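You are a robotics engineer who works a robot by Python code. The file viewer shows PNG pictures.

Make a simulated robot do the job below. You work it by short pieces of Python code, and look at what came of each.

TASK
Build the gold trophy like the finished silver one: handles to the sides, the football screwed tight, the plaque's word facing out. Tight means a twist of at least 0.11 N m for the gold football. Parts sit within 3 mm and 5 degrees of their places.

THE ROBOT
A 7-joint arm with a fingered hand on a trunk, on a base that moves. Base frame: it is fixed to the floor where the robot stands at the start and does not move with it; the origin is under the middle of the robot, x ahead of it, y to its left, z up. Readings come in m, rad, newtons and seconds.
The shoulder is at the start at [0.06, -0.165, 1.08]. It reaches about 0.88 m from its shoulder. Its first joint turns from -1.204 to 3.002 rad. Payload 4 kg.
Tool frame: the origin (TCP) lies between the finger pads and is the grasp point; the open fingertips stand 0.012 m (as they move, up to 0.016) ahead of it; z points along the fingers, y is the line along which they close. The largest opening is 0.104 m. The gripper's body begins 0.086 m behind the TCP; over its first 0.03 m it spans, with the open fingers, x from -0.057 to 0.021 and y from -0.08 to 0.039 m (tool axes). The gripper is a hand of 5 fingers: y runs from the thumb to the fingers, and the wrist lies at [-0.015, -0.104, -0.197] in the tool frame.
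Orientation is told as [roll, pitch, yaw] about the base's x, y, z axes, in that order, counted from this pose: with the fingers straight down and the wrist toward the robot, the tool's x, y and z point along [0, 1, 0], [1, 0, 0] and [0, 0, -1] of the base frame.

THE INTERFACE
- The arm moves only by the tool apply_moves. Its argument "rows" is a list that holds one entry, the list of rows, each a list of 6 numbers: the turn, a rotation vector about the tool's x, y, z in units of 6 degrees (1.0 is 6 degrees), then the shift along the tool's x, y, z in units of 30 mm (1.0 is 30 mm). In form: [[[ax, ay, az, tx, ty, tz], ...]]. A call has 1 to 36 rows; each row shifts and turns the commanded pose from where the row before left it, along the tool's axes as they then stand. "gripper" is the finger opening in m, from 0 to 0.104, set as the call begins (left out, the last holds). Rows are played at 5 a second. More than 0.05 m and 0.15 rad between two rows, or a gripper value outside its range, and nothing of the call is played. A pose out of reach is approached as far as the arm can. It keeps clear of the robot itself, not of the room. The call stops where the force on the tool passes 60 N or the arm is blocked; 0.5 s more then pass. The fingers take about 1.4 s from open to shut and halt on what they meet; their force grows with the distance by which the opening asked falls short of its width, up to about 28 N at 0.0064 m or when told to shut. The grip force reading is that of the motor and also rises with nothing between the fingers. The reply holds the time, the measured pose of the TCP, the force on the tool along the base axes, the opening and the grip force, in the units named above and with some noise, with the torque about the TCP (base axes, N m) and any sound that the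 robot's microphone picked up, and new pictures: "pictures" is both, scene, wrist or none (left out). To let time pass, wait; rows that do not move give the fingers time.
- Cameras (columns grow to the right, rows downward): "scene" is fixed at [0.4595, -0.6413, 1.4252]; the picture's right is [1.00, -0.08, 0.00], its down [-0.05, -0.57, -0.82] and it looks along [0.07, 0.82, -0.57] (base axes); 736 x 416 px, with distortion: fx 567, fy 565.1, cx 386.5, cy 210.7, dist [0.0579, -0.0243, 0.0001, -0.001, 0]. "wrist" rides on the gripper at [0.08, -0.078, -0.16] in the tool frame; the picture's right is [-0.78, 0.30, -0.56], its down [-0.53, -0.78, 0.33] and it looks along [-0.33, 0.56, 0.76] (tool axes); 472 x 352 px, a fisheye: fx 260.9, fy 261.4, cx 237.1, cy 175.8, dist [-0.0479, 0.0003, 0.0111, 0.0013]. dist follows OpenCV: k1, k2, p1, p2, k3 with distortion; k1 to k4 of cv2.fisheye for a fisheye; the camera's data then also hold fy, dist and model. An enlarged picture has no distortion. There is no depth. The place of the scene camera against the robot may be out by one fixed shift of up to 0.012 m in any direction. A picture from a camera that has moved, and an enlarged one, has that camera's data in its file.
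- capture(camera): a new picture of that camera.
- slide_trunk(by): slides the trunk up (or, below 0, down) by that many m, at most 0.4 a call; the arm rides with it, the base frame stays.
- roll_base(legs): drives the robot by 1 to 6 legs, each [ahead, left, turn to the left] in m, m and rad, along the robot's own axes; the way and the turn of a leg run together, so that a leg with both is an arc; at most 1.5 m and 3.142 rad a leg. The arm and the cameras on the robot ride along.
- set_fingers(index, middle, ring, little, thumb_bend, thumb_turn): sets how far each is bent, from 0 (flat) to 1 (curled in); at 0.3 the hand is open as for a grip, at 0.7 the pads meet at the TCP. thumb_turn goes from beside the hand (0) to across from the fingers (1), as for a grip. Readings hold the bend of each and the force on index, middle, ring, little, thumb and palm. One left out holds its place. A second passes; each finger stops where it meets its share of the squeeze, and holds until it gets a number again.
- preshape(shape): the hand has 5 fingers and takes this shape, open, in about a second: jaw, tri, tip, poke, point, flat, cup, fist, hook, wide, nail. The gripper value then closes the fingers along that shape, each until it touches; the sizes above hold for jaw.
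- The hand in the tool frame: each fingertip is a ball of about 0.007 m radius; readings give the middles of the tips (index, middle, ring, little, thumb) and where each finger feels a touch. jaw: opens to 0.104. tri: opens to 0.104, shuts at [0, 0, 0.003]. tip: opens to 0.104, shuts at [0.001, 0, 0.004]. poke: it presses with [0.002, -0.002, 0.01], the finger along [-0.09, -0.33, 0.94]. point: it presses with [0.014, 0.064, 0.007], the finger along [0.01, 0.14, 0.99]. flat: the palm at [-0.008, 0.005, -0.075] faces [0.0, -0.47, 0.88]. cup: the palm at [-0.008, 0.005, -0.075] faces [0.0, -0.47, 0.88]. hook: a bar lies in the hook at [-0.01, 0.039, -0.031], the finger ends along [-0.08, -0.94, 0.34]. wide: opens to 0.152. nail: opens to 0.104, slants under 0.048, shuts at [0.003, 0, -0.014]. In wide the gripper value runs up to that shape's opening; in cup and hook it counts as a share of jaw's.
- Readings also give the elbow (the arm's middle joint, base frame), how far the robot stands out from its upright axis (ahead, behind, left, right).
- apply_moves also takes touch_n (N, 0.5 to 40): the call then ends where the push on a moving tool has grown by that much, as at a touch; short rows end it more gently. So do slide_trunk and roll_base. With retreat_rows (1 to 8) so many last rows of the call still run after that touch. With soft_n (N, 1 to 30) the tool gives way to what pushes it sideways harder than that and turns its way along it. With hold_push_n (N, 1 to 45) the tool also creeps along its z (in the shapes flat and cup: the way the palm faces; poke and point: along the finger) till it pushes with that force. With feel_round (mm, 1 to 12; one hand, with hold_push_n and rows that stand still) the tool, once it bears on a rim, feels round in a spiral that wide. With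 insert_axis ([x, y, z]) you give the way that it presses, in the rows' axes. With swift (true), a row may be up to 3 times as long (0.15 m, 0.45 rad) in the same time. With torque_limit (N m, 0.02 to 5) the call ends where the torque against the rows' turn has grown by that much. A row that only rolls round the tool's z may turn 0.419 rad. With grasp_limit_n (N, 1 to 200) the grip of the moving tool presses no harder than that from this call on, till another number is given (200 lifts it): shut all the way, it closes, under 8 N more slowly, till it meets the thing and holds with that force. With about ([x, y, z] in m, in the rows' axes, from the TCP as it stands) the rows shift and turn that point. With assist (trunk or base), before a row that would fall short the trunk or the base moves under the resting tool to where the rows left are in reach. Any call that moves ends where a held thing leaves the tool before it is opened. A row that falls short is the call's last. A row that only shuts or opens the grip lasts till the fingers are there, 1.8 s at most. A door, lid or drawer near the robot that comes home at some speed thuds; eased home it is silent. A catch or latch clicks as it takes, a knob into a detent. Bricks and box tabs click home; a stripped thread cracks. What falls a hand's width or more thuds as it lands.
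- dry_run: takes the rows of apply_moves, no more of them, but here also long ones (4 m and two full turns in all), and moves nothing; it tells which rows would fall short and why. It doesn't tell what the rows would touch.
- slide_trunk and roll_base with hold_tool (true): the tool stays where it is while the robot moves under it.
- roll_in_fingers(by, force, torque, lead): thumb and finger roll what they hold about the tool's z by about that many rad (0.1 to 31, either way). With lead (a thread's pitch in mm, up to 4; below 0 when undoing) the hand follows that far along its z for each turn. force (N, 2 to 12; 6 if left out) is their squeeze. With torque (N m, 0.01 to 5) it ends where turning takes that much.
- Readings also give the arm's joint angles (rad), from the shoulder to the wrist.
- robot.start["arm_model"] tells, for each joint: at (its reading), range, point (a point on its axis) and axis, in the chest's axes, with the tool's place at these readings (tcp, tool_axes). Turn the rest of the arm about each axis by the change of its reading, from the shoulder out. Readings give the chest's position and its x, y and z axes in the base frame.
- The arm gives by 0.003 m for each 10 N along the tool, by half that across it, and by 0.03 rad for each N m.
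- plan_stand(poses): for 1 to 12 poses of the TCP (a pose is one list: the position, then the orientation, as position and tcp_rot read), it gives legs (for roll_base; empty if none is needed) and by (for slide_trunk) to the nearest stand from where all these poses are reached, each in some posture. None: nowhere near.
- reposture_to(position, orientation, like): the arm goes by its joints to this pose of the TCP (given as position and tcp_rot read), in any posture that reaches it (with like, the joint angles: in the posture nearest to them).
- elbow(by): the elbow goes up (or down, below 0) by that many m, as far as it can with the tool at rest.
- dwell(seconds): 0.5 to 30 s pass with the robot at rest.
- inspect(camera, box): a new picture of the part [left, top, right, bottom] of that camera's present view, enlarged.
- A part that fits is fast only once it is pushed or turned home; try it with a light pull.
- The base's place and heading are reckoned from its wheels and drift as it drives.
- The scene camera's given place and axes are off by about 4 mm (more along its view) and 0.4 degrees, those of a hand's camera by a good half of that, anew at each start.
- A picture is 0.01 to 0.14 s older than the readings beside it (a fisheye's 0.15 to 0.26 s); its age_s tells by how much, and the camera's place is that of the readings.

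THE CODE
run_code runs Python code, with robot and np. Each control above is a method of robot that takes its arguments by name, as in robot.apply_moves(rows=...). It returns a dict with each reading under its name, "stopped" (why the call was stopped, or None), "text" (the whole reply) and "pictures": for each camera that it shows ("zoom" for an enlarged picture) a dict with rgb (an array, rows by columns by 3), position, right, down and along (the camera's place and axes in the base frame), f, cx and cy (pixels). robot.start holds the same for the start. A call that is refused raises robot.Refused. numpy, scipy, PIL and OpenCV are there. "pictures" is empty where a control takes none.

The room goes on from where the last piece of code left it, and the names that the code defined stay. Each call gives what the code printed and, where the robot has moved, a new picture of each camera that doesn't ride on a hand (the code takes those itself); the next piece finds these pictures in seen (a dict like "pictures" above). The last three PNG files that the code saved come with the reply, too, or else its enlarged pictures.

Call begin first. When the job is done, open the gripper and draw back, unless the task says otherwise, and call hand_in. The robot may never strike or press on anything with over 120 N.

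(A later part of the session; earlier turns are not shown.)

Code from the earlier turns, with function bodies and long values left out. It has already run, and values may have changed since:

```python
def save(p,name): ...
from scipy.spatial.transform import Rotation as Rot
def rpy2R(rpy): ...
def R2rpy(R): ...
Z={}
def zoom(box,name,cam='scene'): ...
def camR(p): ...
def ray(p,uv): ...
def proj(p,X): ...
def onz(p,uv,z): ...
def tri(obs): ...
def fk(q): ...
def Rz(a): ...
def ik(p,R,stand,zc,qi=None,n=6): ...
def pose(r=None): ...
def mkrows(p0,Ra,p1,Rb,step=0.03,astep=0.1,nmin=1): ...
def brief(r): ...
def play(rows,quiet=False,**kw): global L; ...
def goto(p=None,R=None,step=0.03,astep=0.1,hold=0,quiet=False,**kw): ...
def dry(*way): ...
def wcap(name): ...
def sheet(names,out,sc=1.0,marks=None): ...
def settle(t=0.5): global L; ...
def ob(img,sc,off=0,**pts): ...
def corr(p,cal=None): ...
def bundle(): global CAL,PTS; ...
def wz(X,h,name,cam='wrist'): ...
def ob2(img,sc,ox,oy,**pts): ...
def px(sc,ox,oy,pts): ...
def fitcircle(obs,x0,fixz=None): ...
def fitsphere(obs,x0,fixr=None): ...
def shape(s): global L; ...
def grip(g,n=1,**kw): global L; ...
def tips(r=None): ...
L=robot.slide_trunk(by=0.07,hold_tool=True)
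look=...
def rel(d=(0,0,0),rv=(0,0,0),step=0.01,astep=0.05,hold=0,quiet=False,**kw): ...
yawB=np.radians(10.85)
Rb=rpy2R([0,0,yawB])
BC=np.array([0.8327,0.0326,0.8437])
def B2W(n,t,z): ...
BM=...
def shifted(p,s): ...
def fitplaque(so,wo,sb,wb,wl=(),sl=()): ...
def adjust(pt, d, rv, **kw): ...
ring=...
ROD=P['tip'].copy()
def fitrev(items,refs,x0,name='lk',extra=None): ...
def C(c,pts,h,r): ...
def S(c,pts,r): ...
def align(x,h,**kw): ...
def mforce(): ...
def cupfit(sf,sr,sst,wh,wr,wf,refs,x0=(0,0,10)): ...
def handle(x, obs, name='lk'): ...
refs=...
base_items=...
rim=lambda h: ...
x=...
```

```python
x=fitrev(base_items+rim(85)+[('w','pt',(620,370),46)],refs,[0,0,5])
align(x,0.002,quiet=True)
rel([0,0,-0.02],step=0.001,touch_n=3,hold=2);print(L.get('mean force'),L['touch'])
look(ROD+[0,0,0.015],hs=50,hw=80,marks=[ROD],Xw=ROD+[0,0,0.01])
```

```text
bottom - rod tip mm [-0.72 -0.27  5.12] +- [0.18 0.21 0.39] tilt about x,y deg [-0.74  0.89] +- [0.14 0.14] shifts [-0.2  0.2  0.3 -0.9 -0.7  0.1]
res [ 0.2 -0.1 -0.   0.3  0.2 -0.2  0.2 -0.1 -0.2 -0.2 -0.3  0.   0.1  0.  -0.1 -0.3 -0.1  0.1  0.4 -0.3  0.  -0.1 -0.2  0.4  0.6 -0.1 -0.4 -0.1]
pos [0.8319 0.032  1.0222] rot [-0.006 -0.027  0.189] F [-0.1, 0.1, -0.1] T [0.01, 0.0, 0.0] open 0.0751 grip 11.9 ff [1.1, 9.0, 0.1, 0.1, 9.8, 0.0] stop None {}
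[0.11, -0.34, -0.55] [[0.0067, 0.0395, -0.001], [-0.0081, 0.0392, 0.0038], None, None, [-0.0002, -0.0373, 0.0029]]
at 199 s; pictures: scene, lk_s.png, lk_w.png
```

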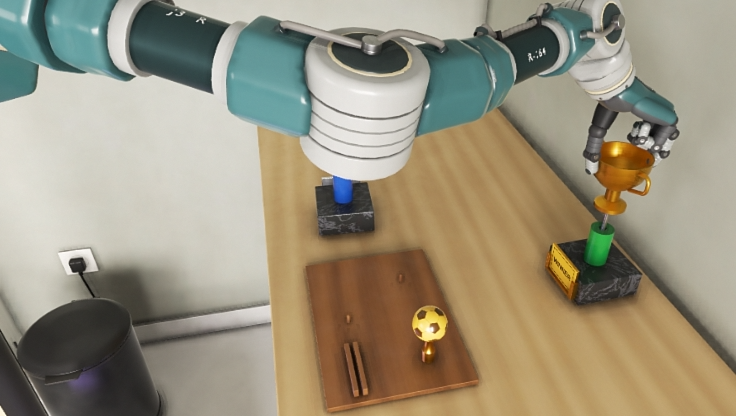

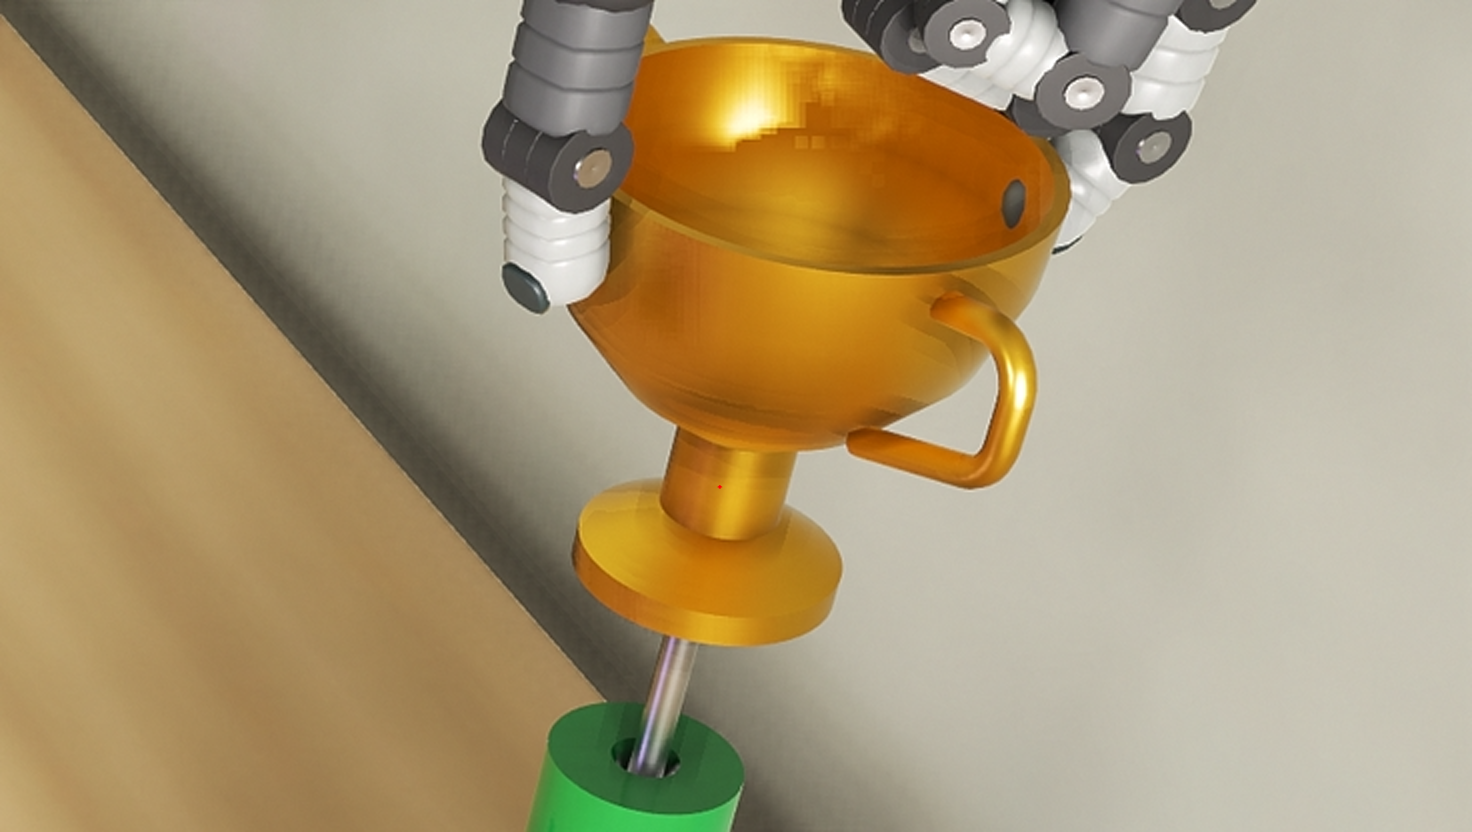

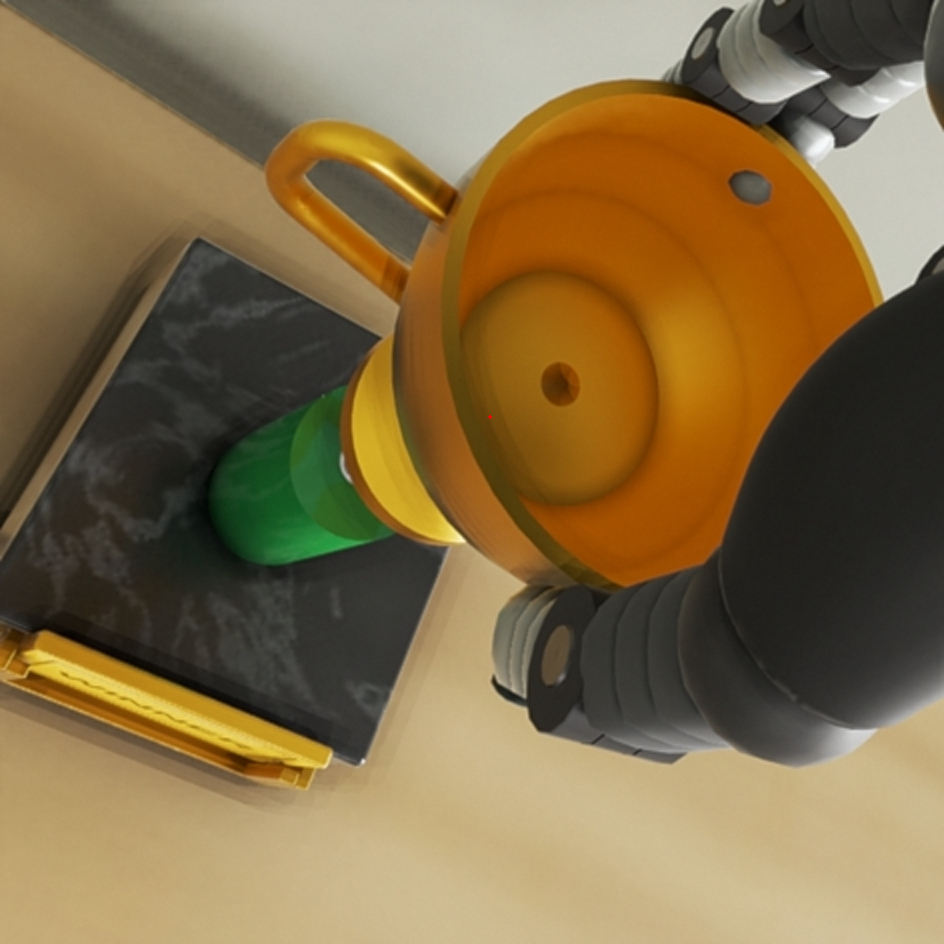

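```python
for i in range(2):
    rel([0,0,-0.018],step=0.0015,touch_n=3.5,quiet=True)
    st=L['stopped'];F=mforce();print(L['position'],F,L['finger forces'],st)
    if st:break
    if np.linalg.norm(F[:2])>1.0: rel(np.r_[F[:2]*0.0003,0],step=0.001,quiet=True)
if not st:
    rel([0,0,-0.009],step=0.0007,touch_n=3,hold=2);print(mforce(),L['position'])
look(ROD+[0,0,-0.02],hs=50,hw=90,marks=ring(BM['ct'],0.022)+ring(BM['ct']+[0,0,0.085],0.04,24),Xw=ROD+[0,0,-0.01])
```

```text
[0.8307, 0.0323, 1.0043] [-0.04 -0.31 -0.57] [1.1, 9.1, 0.0, 0.1, 9.8, 0.0] None
[0.8329, 0.0312, 0.9865] [-0.53  0.26 -0.61] [0.9, 8.8, 0.0, 0.0, 9.5, 0.0] None
pos [0.8321 0.0323 0.9808] rot [-0.007 -0.032  0.188] F [-0.6, -1.2, 0.9] T [-0.03, 0.03, -0.04] open 0.0763 grip 12.2 ff [0.9, 8.7, 0.0, 0.1, 9.5, 0.0] stop stopped in row 12: the force on the tool changed by as much as was asked; the commanded pose now lies on the row's line, as far along as the tool got {}
[-0.29 -0.3   1.37] [0.832, 0.0321, 0.9808]
at 209 s; pictures: scene, lk_s.png, lk_w.png
```

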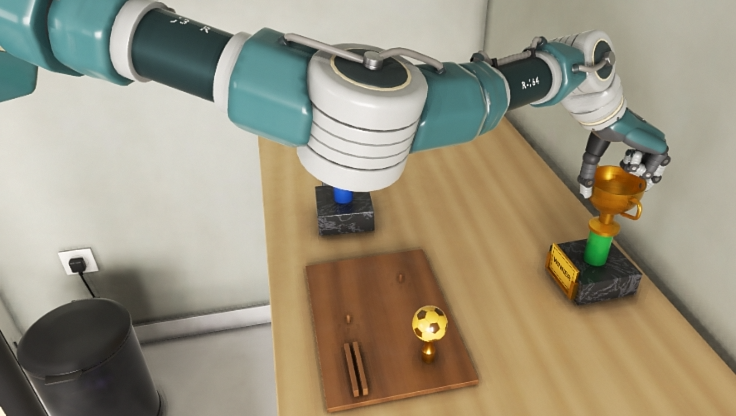

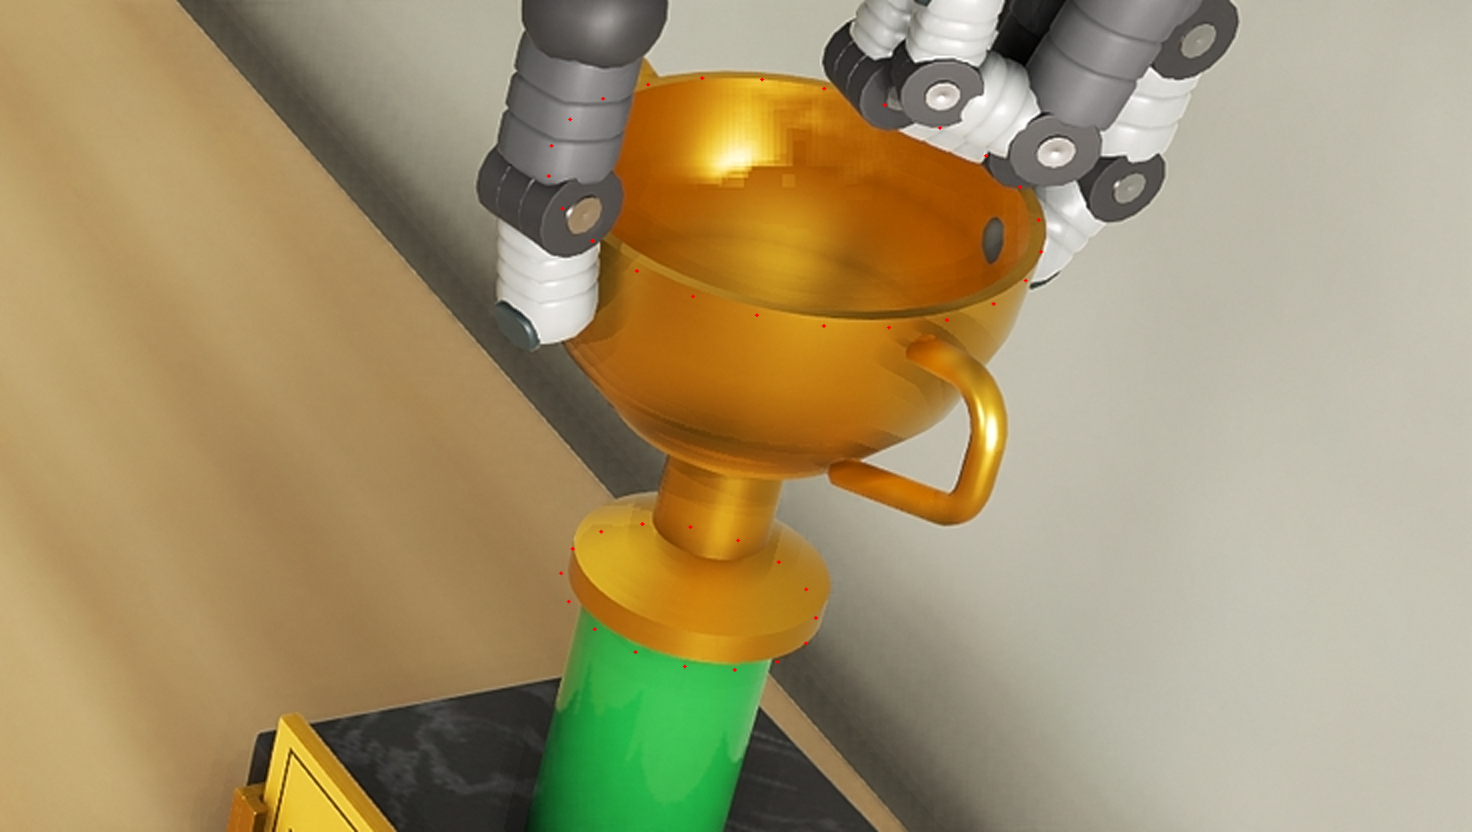

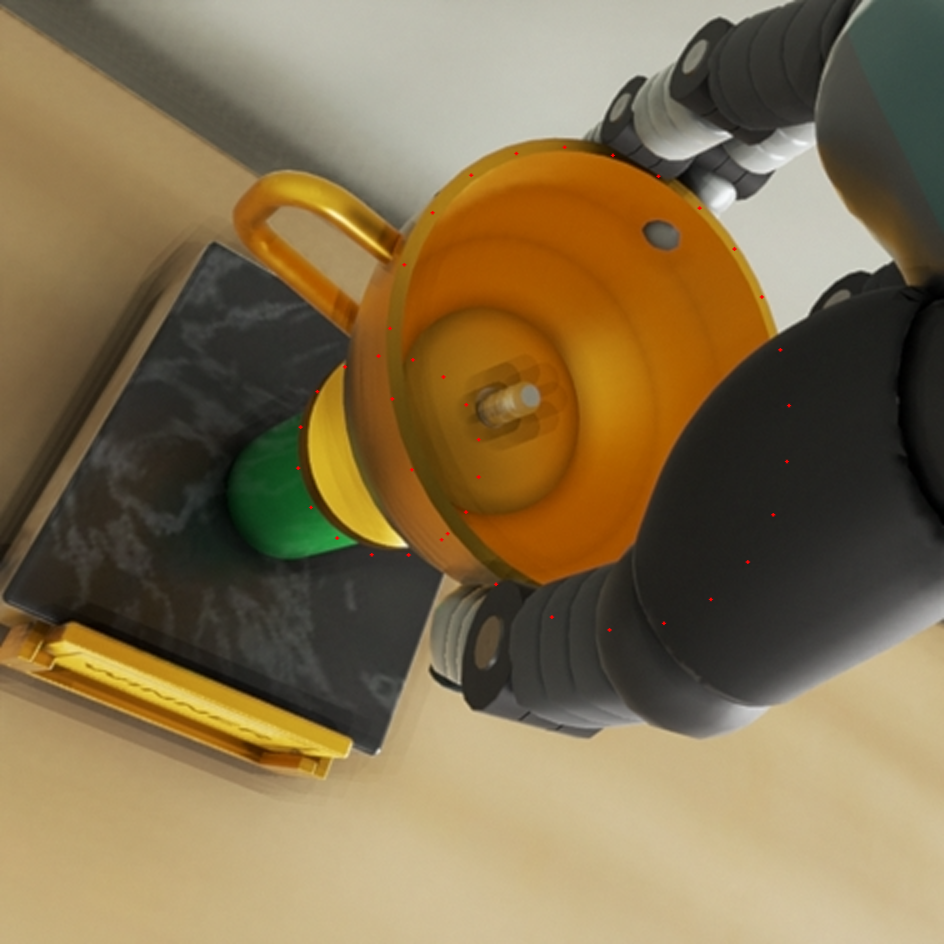

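```python
grip(0.097,5);brief(L)
rel([0,0,0.04],step=0.005,touch_n=3,hold=1)
goto([0.84,-0.05,1.06],Rb,step=0.02,hold=2)
look(ROD+[0,0,-0.03],hs=55,hw=85,Xw=ROD+[0,0,-0.01])
```

```text
pos [0.8323 0.0322 0.9803] rot [-0.006 -0.031  0.186] F [0.2, -1.2, 0.1] T [-0.01, 0.01, 0.01] open 0.0957 grip 0.0 ff [0.0, 0.0, 0.1, 0.1, 0.0, 0.0] stop None {}
pos [0.8339 0.0322 1.0215] rot [-0.006 -0.032  0.189] F [0.4, 0.2, 0.4] T [-0.01, 0.02, 0.02] open 0.0957 grip 0.1 ff [0.0, 0.0, 0.0, 0.0, 0.1, 0.0] stop None {}
pos [ 0.839  -0.0504  1.0591] rot [0.    0.002 0.189] F [0.4, -0.1, 0.9] T [-0.02, 0.02, -0.05] open 0.0957 grip 0.2 ff [0.0, 0.0, 0.0, 0.0, 0.0, 0.0] stop None {}
at 214 s; pictures: scene, lk_s.png, lk_w.png
```

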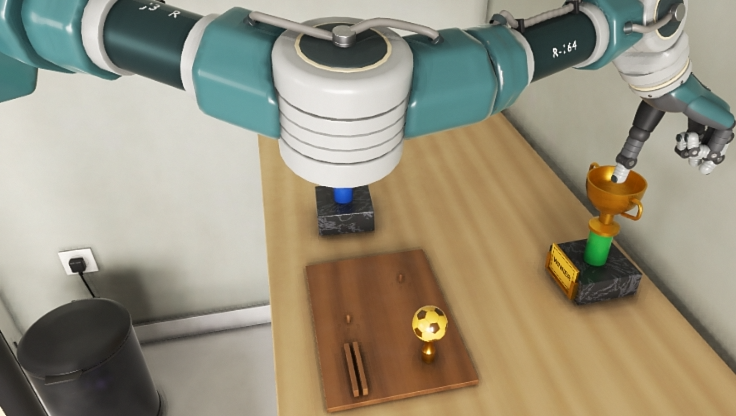

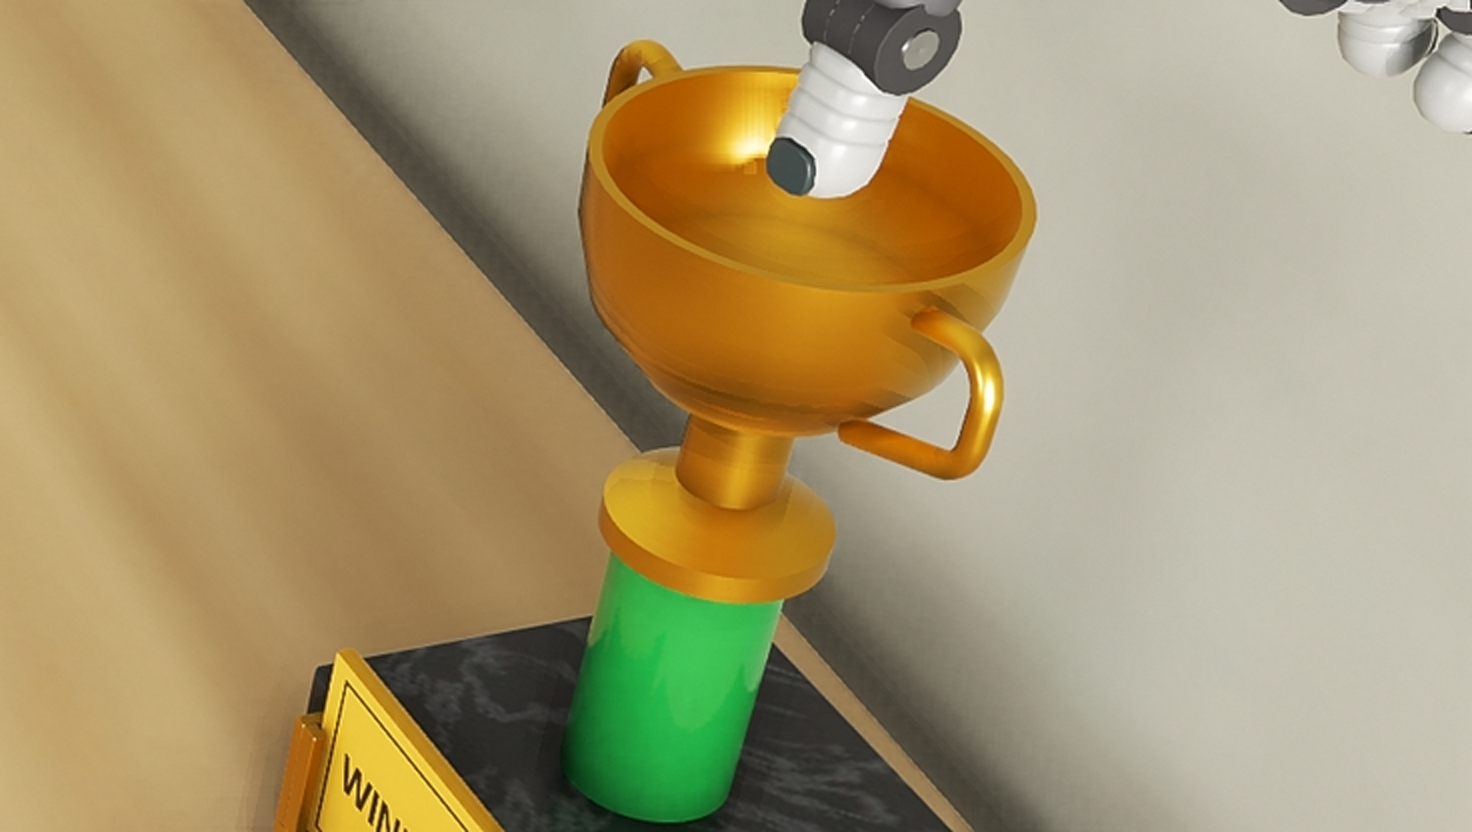

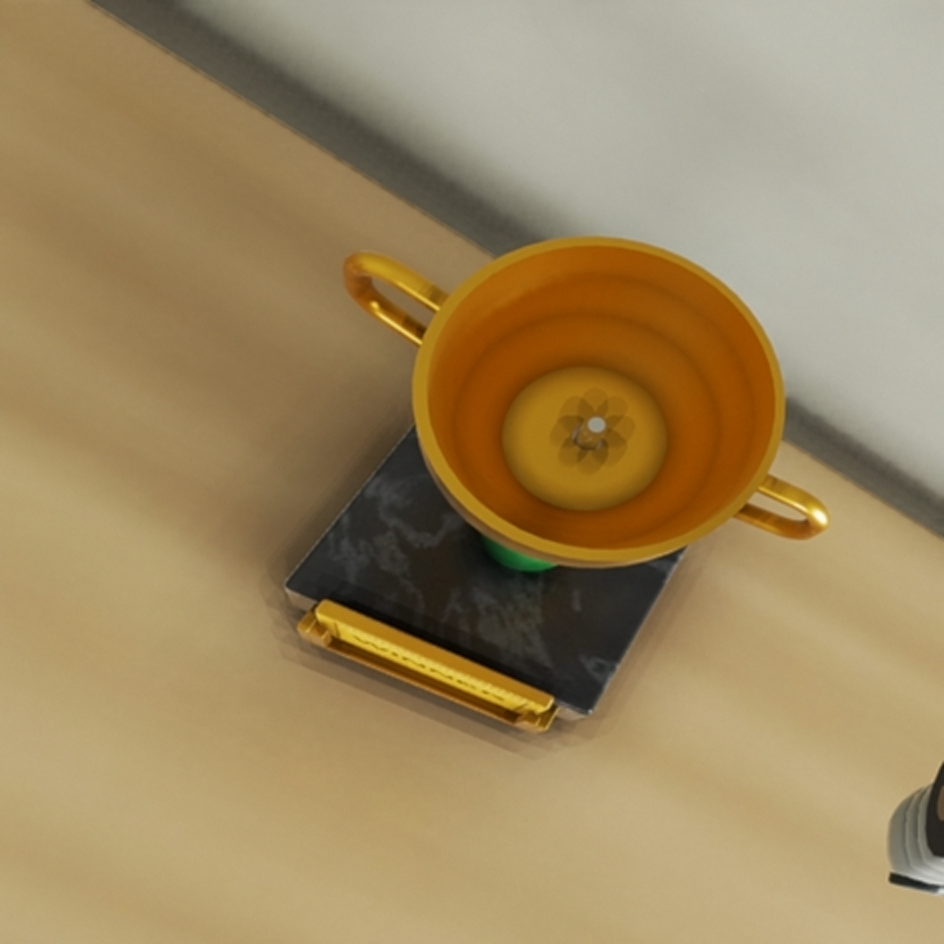

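```python
def heading(cam,a,b,z):
    A_,B_=onz(cam,px(2,0,0,[a,b]),z);d=A_-B_;return round(float(np.degrees(np.arctan2(d[1],d[0]))),2),round(float(np.linalg.norm(d)),4),((A_+B_)/2).round(4)
cw=Z['lkwc'];cs=Z['lksc']
print('top tubes',heading(cw,(437,301),(768,485),0.982),'low tubes',heading(cw,(420,336),(742,511),0.960),'tips',heading(cw,(352,270),(822,520),0.976),'base',heading(cw,(285,586),(590,712),0.8437))
print('scene tops',heading(cs,(645,53),(975,345),0.982))
Z['cupref_s']=Z['lks'];Z['cupref_w']=Z['lkw']
BALL=np.array([0.5537,-0.1123,0.8744])
way=[([0.70,-0.08,1.06],Rb),([0.5537,-0.1123,0.98],Rb),(BALL+[0,0,0.05],Rb)]
r=dry(*way,(BALL,Rb),(BALL+[0,0,0.1],Rb))
if 'would fall short' not in r['text']:
    for i,w in enumerate(way):
        goto(*w,quiet=True,step=0.025 if i<2 else 0.012,**(dict(gripper=0.07) if i==1 else {}))
        if L['stopped']:break
    settle();brief(L);print(L['fingertips']);print(L['joint angles'],L['elbow'])
    look(BALL+[0,0,0.0],hs=65,hw=75,marks=list(tips()[[0,1,4]])+[BALL]+ring(BALL-[0,0,0.067],0.009,12),Xw=BALL+[0,0,0.01])
```

```text
top tubes (100.62, 0.0851, array([0.8342, 0.0353, 0.982 ])) low tubes (100.46, 0.0879, array([0.8323, 0.0356, 0.96  ])) tips (101.61, 0.1213, array([0.8341, 0.0353, 0.976 ])) base (101.59, 0.0981, array([0.7842, 0.0258, 0.8437]))
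scene tops (101.3, 0.1075, array([0.8366, 0.0387, 0.982 ]))
every row is in reach
fingertips at the last pose, as now bent (base frame): [[0.606, -0.092, 0.97], [0.61, -0.109, 0.97], [0.551, -0.137, 1.03], [0.552, -0.148, 1.036], [0.498, -0.121, 0.972]]
pos [ 0.5542 -0.1139  0.9265] rot [0.003 0.001 0.189] F [-0.5, 0.1, 0.3] T [-0.01, 0.01, 0.04] open 0.0698 grip 0.1 ff [0.0, 0.1, 0.0, 0.0, 0.0, 0.1] stop None {}
[[0.0096, 0.0423, 0.0035], [-0.009, 0.0408, 0.0036], [-0.0248, -0.0067, -0.0553], [-0.0354, -0.0079, -0.0611], [0.0002, -0.0434, 0.003]]
[0.845, 1.838, -1.637, 2.159, 0.311, -0.689, 1.714] [0.3464, -0.357, 1.3443]
at 221 s; pictures: scene, lk_s.png, lk_w.png
```

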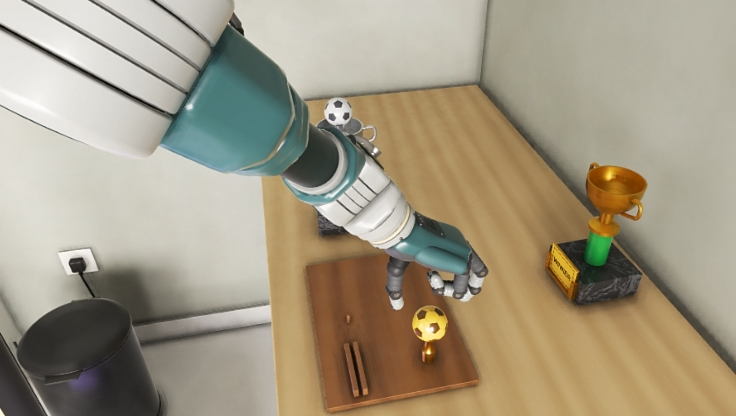

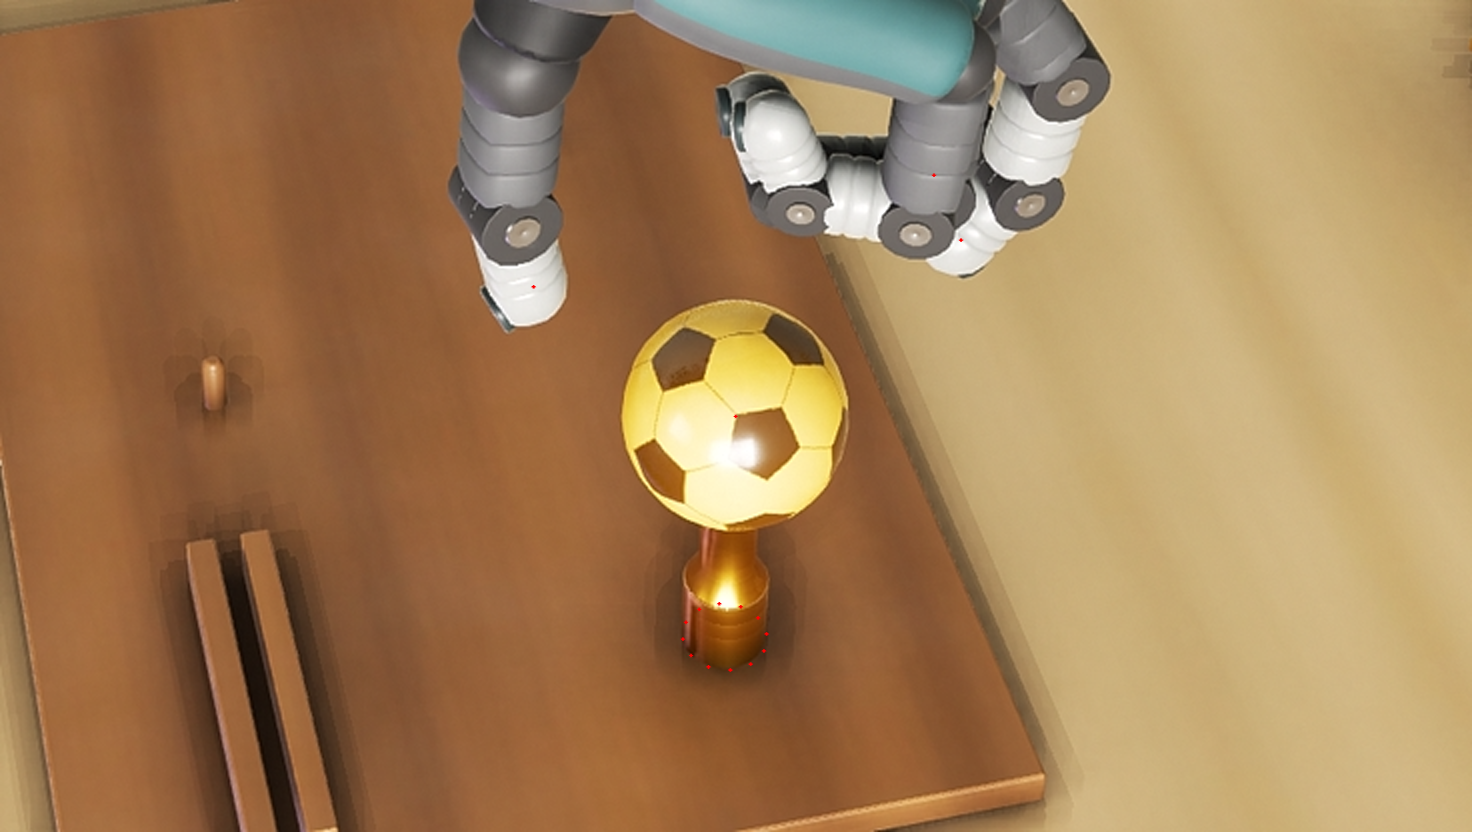

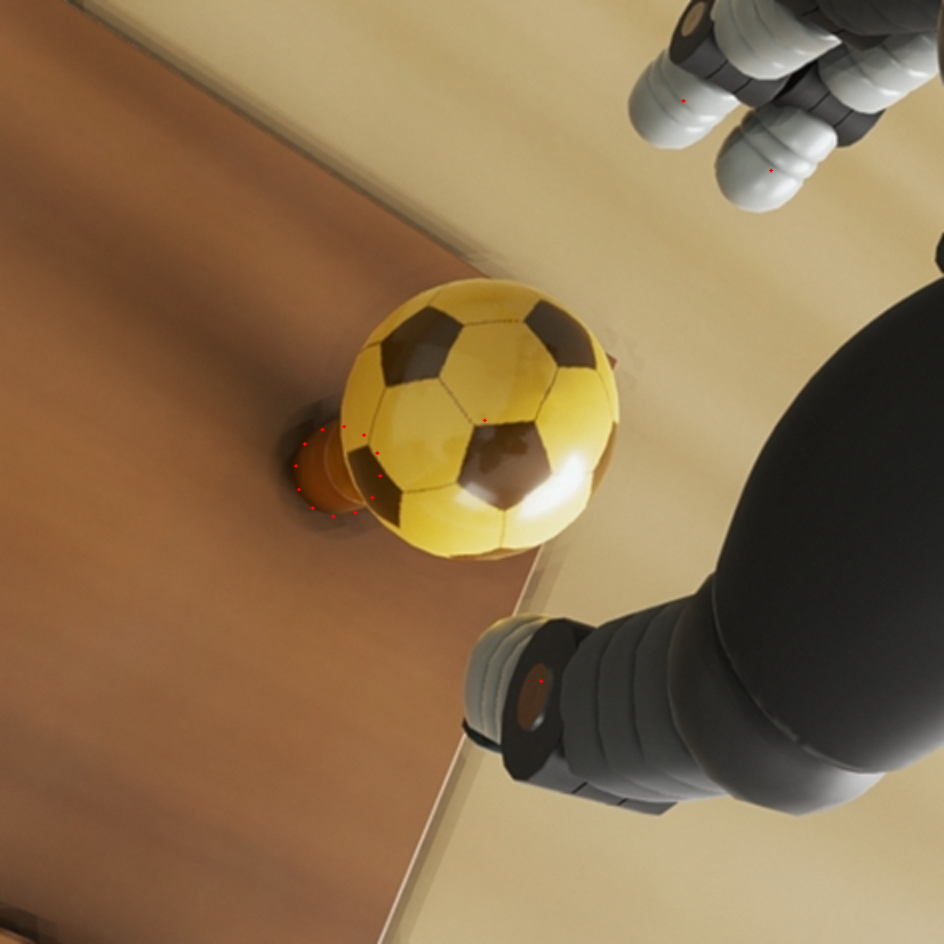

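```python
rel([0.0002,0.0008,0],step=0.002,quiet=True)
rel([0,0,0.8778-0.9260],step=0.005,touch_n=3,hold=1)
if not L['stopped']:
    grip(0.0,8,grasp_limit_n=6);brief(L);print(L['fingertips'],L['touch'],L.get('mean force'))
    grip(0.0,3,grasp_limit_n=9);brief(L);print(L['fingertips'],L['touch'],L.get('mean force'))
look(BALL+[0,0,-0.02],hs=55,hw=65,marks=[BALL]+ring(BALL-[0,0,0.067],0.009,12))
```

```text
pos [ 0.5536 -0.113   0.8781] rot [0.003 0.001 0.189] F [0.8, -0.6, 0.5] T [0.01, 0.02, 0.02] open 0.0698 grip 0.1 ff [0.0, 0.0, 0.1, 0.1, 0.0, 0.0] stop None {}
pos [ 0.5535 -0.113   0.8781] rot [0.003 0.002 0.189] F [-0.8, 0.8, 0.5] T [0.01, 0.0, -0.02] open 0.0396 grip 6.2 ff [2.9, 2.7, 0.0, 0.1, 5.7, 0.1] stop None {}
[[0.009, 0.0261, 0.0035], [-0.0087, 0.0252, 0.0042], [-0.0254, -0.0062, -0.0654], [-0.0374, -0.0048, -0.0701], [-0.0002, -0.0301, 0.0026]] [[0.008, 0.0218, 0.0044], [-0.0065, 0.0198, 0.0035], None, None, [0.0001, -0.0242, 0.0033]] [0.03, -0.08, 0.1]
pos [ 0.5535 -0.1129  0.8781] rot [0.003 0.001 0.189] F [0.6, 0.1, -0.5] T [0.03, -0.01, -0.01] open 0.0392 grip 8.9 ff [4.3, 4.3, 0.1, 0.0, 8.4, 0.0] stop None {}
[[0.0094, 0.0246, 0.0034], [-0.0087, 0.0252, 0.0042], [-0.0252, -0.005, -0.065], [-0.0374, -0.0048, -0.0701], [-0.0002, -0.0301, 0.0026]] [[0.0071, 0.0212, 0.0044], [-0.0069, 0.0198, 0.0046], None, None, [-0.0002, -0.0239, 0.0027]] [0.18, -0.25, 0.03]
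at 227 s; pictures: scene, lk_s.png, lk_w.png
```

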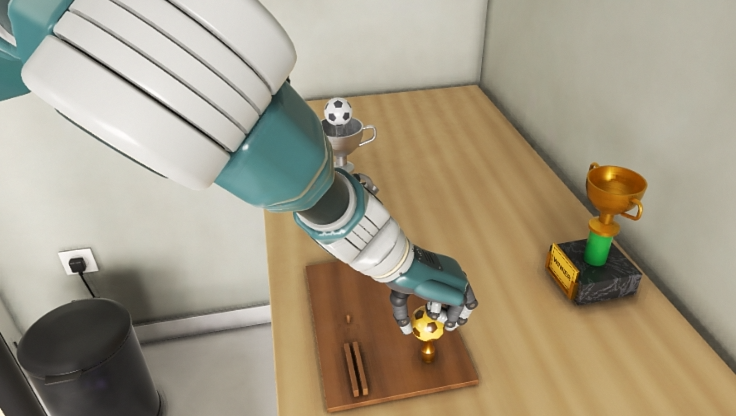

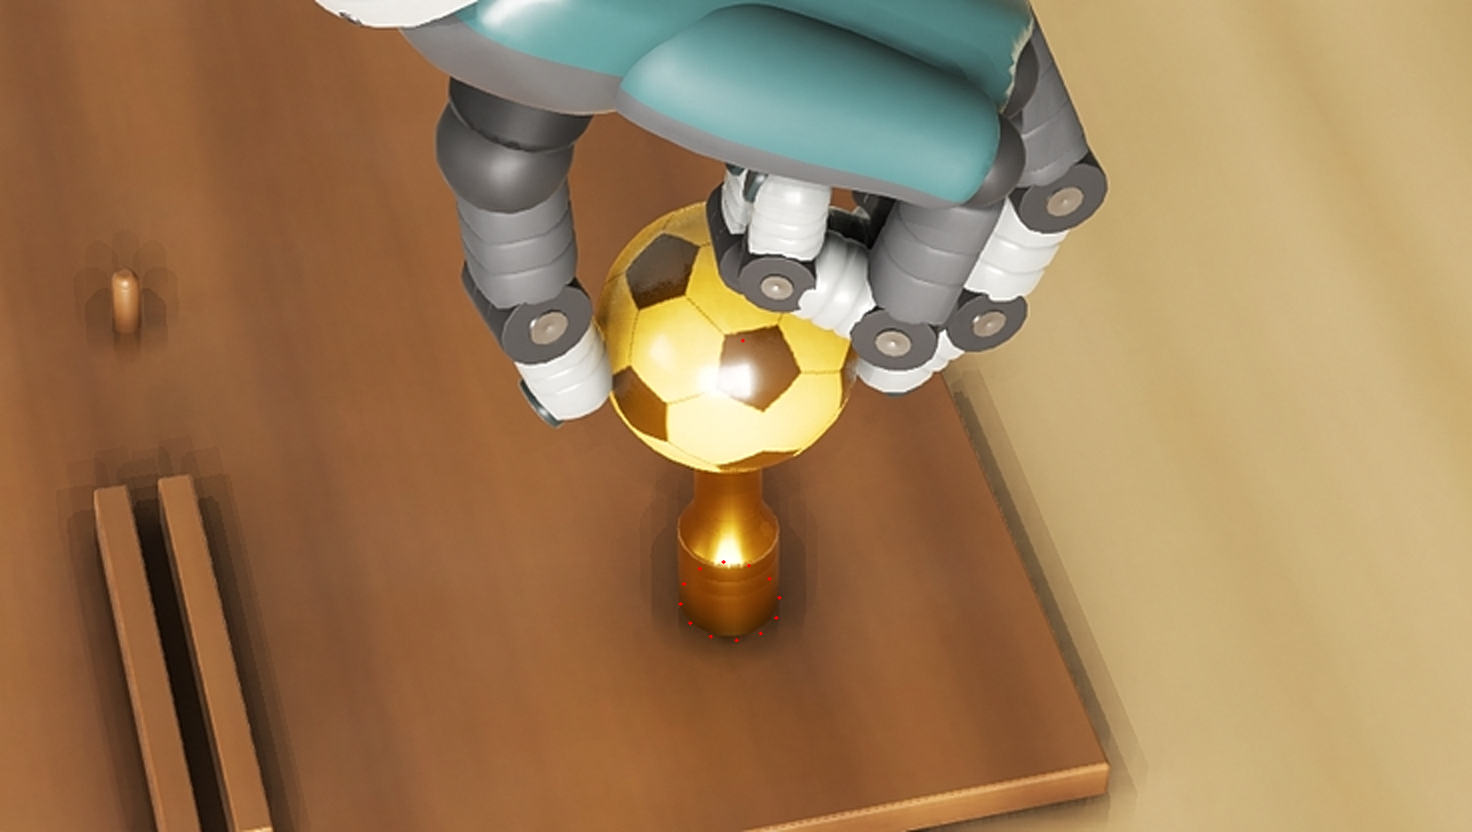

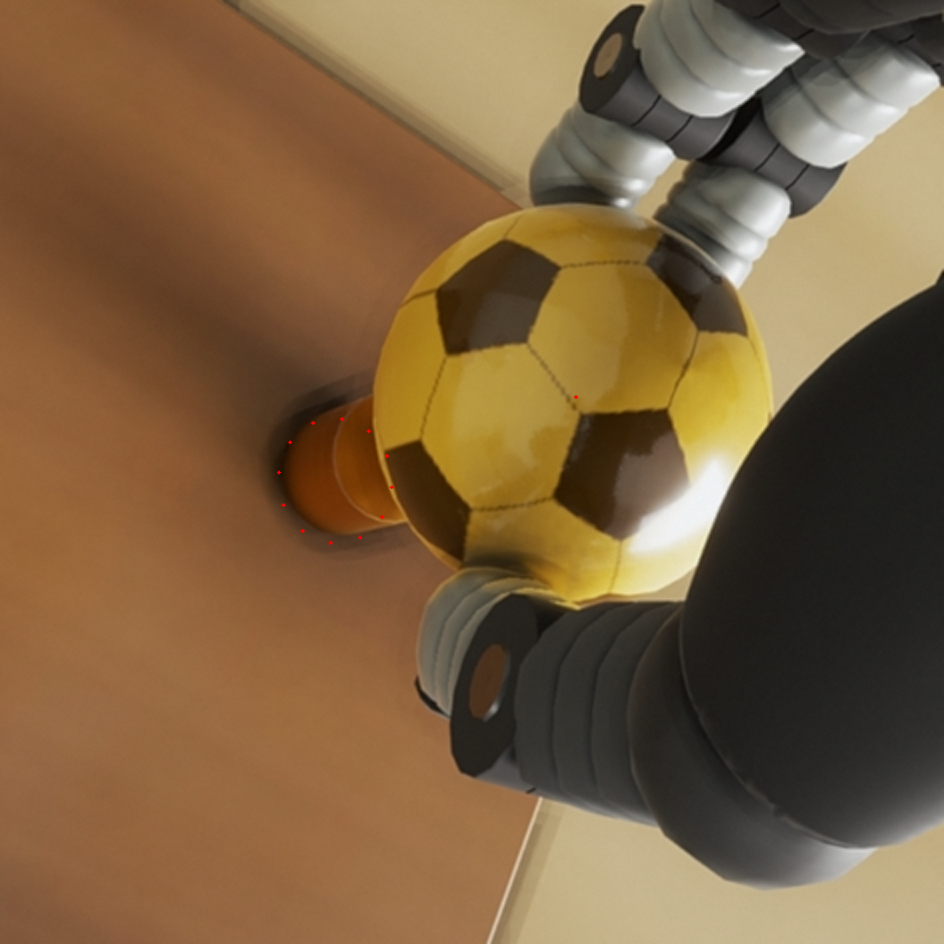

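```python
rel([0,0,0.03],step=0.003,hold=3,touch_n=8);print(L['fingertips'],L['touch'],L.get('mean force'))
if not L['stopped'] and L['gripper_force']>5:
    way=[([0.56,-0.11,0.98],Rb),([0.68,-0.03,1.095],Rb),([ROD[0],ROD[1],1.095],Rb),([ROD[0],ROD[1],1.072],Rb)]
    r=dry(*way)
    if 'would fall short' not in r['text']:
        for i,w in enumerate(way):
            goto(*w,quiet=True,step=0.015 if i<3 else 0.005,astep=0.05)
            if L['stopped']:break
        settle();brief(L);print(L['fingertips'],L['touch']);print(L['joint angles'],L['elbow'],L['chest position'])
        pp=np.array([ROD[0],ROD[1],1.025])
        dry((pp,[0,0,0.19]),(pp,[0,0,0.8]),(pp,[0,0,1.1]),(pp,[0,0,1.4]))
        dry((pp,[0,0,0.19]),(pp,[0,0,-0.4]),(pp,[0,0,-0.7]),(pp,[0,0,-1.0]))
        look(ROD+[0,0,0.065],hs=55,hw=85,marks=[ROD],Xw=ROD+[0,0,0.05])
```

```text
pos [ 0.5538 -0.113   0.9085] rot [0.003 0.001 0.189] F [0.2, 0.3, -0.1] T [-0.01, 0.01, -0.01] open 0.0388 grip 9.4 ff [4.3, 4.3, 0.0, 0.0, 8.4, 0.1] stop None {}
[[0.0094, 0.0246, 0.0034], [-0.0087, 0.0252, 0.0042], [-0.0252, -0.005, -0.065], [-0.0374, -0.0048, -0.0701], [-0.0002, -0.0301, 0.0026]] [[0.0071, 0.0203, 0.0035], [-0.007, 0.0198, 0.004], None, None, [0.0001, -0.0233, 0.0033]] [-0.28, -0.24, -0.48]
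every row is in reach
fingertips at the last pose, as now bent (base frame): [[0.856, 0.047, 1.069], [0.859, 0.029, 1.069], [0.833, 0.008, 1.138], [0.834, -0.004, 1.143], [0.804, 0.028, 1.069]]
pos [0.8339 0.033  1.0718] rot [0.002 0.002 0.186] F [-0.3, -0.7, 0.8] T [0.0, 0.0, 0.01] open 0.0381 grip 9.3 ff [4.6, 4.1, 0.0, 0.0, 8.4, 0.0] stop None {}
[[0.0094, 0.0246, 0.0034], [-0.0087, 0.0252, 0.0042], [-0.0252, -0.005, -0.065], [-0.0374, -0.0048, -0.0701], [-0.0003, -0.0287, 0.0032]] [[0.0084, 0.0203, 0.0042], [-0.0067, 0.0207, 0.0041], None, None, [0.0005, -0.0235, 0.003]]
[1.105, 1.121, -0.916, 1.145, 0.96, -1.133, 0.571] [0.4739, -0.1901, 1.2374] [0.006, -0.0009, 1.3008]
would fall short: row 6 (row 6: the arm is stretched; short by 0.001 m and 0.122 rad; no clear posture reaches the last pose from here; it does with the base 0.1 m ahead and 0.0 to the left; it does with the tool turned by [0.297, -0.419, 0.0] rad about the base axes; with assist the robot looks for a place from which the rows are in reach)
fingertips at the last pose, as now bent (base frame): [[0.827, 0.058, 1.021], [0.845, 0.055, 1.021], [0.856, 0.023, 1.091], [0.867, 0.02, 1.096], [0.827, 0.003, 1.022]]
every row is in reach
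fingertips at the last pose, as now bent (base frame): [[0.853, 0.016, 1.022], [0.838, 0.006, 1.021], [0.808, 0.022, 1.09], [0.797, 0.017, 1.095], [0.816, 0.056, 1.022]]
at 240 s; pictures: scene, lk_s.png, lk_w.png
```

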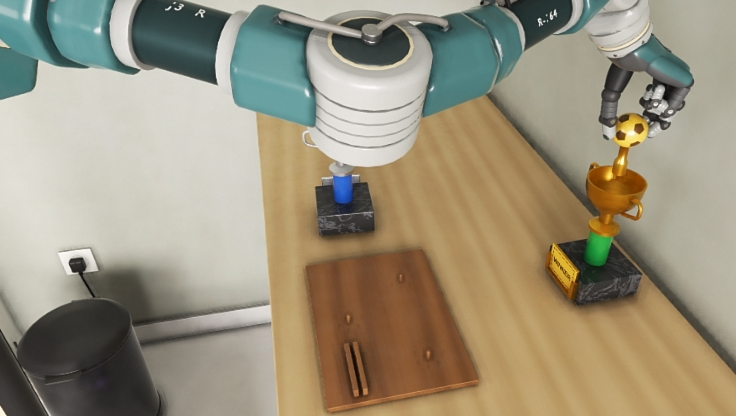

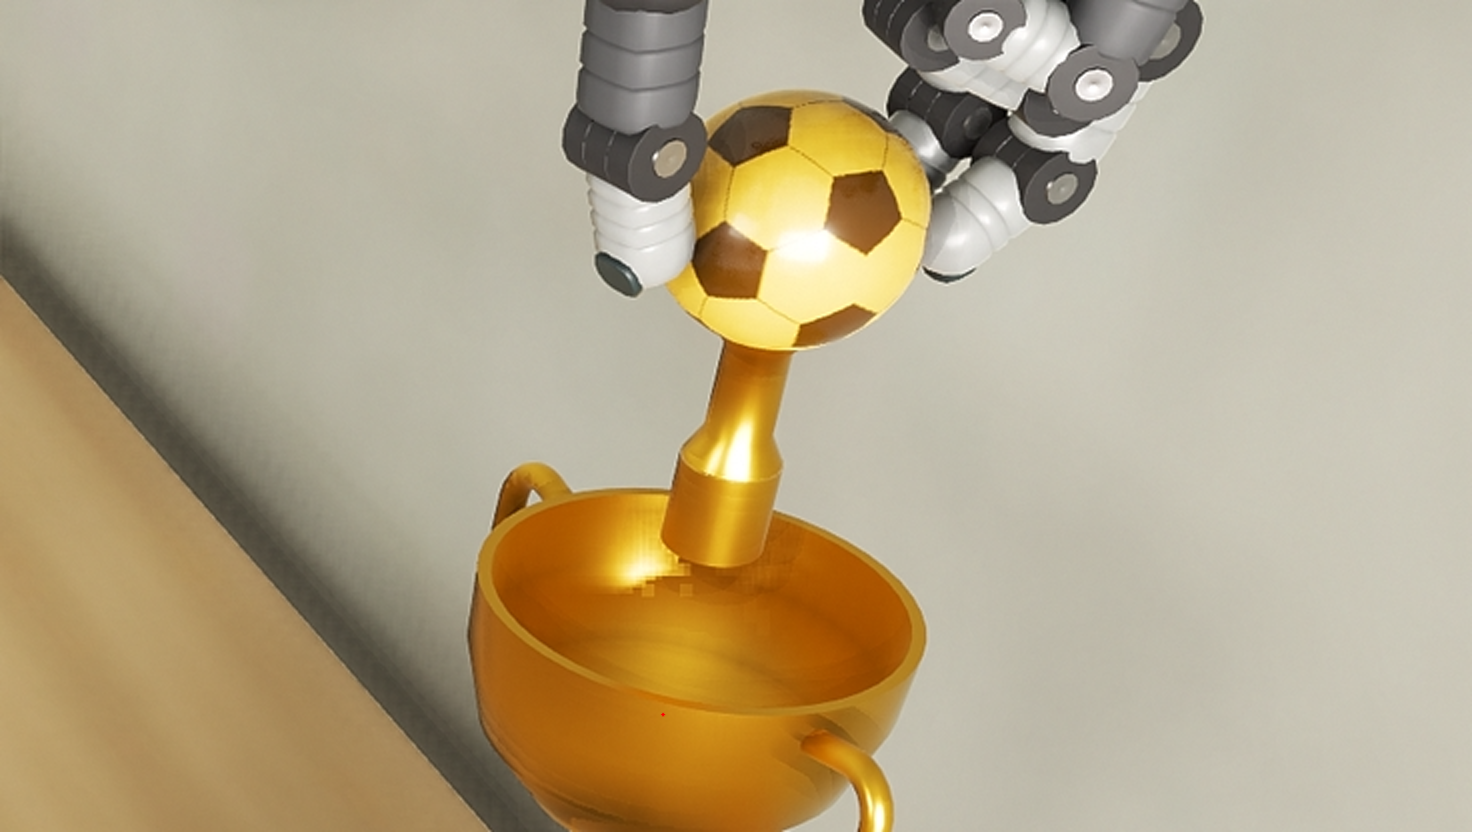

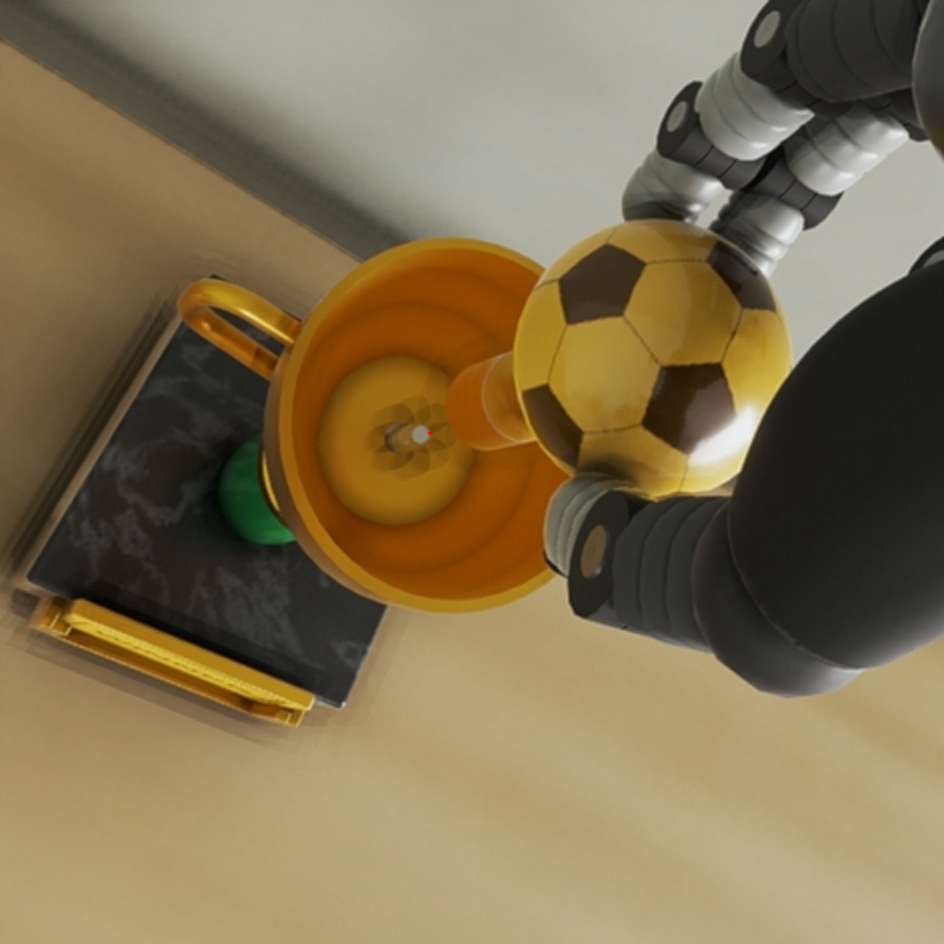

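```python
def SP(c,pts,h=67,r=23): return [(c,'sph',uv,h,r) for uv in pts]
x=fitrev(SP('s',[(795,89),(931,210),(800,350),(680,305)])+C('s',[(661,535),(725,569),(761,552)],0,9)+S('s',[(751,385),(722,510)],0)
 +SP('w',[(655,219),(513,360),(791,350),(680,496),(545,270)])+C('w',[(447,405),(485,449),(462,373)],0,9),
 [('w','tip',(420,434)),('w','D',(26,579)),('w','C',(345,706))],[0,0,35])
pt=ROD+x[:3]/1000
rv=(Rot.from_rotvec([0,0,0.82])*Rot.from_rotvec([-x[3]/100,-x[4]/100,0])).as_rotvec()
adjust(pt,ROD+[0,0,0.03]-pt,rv,step=0.003,astep=0.05,hold=2)
look(ROD+[0,0,0.055],hs=50,hw=65,marks=[ROD],Xw=ROD+[0,0,0.055])
```

```text
bottom - rod tip mm [ 1.47  0.6  37.34] +- [0.26 0.24 0.4 ] tilt about x,y deg [ 0.28 -1.3 ] +- [0.19 0.19] shifts [ 0.1 -0.2 -0.3  1.7 -1.4  0.5]
res [ 0.  -0.2 -0.1 -0.2  0.   0.  -0.4  0.1  0.3 -0.4 -0.1 -0.1 -0.4 -0.1  0.1 -0.2 -0.1 -0.3 -0.   0.4  0.6 -0.1 -0.3]
pos [0.8329 0.0333 1.0657] rot [0.003 0.025 1.007] F [0.1, 0.3, -0.7] T [0.02, 0.01, -0.02] open 0.0381 grip 9.2 ff [4.5, 4.0, 0.0, 0.0, 8.4, 0.1] stop None {}
at 244 s; pictures: scene, lk_s.png, lk_w.png
```

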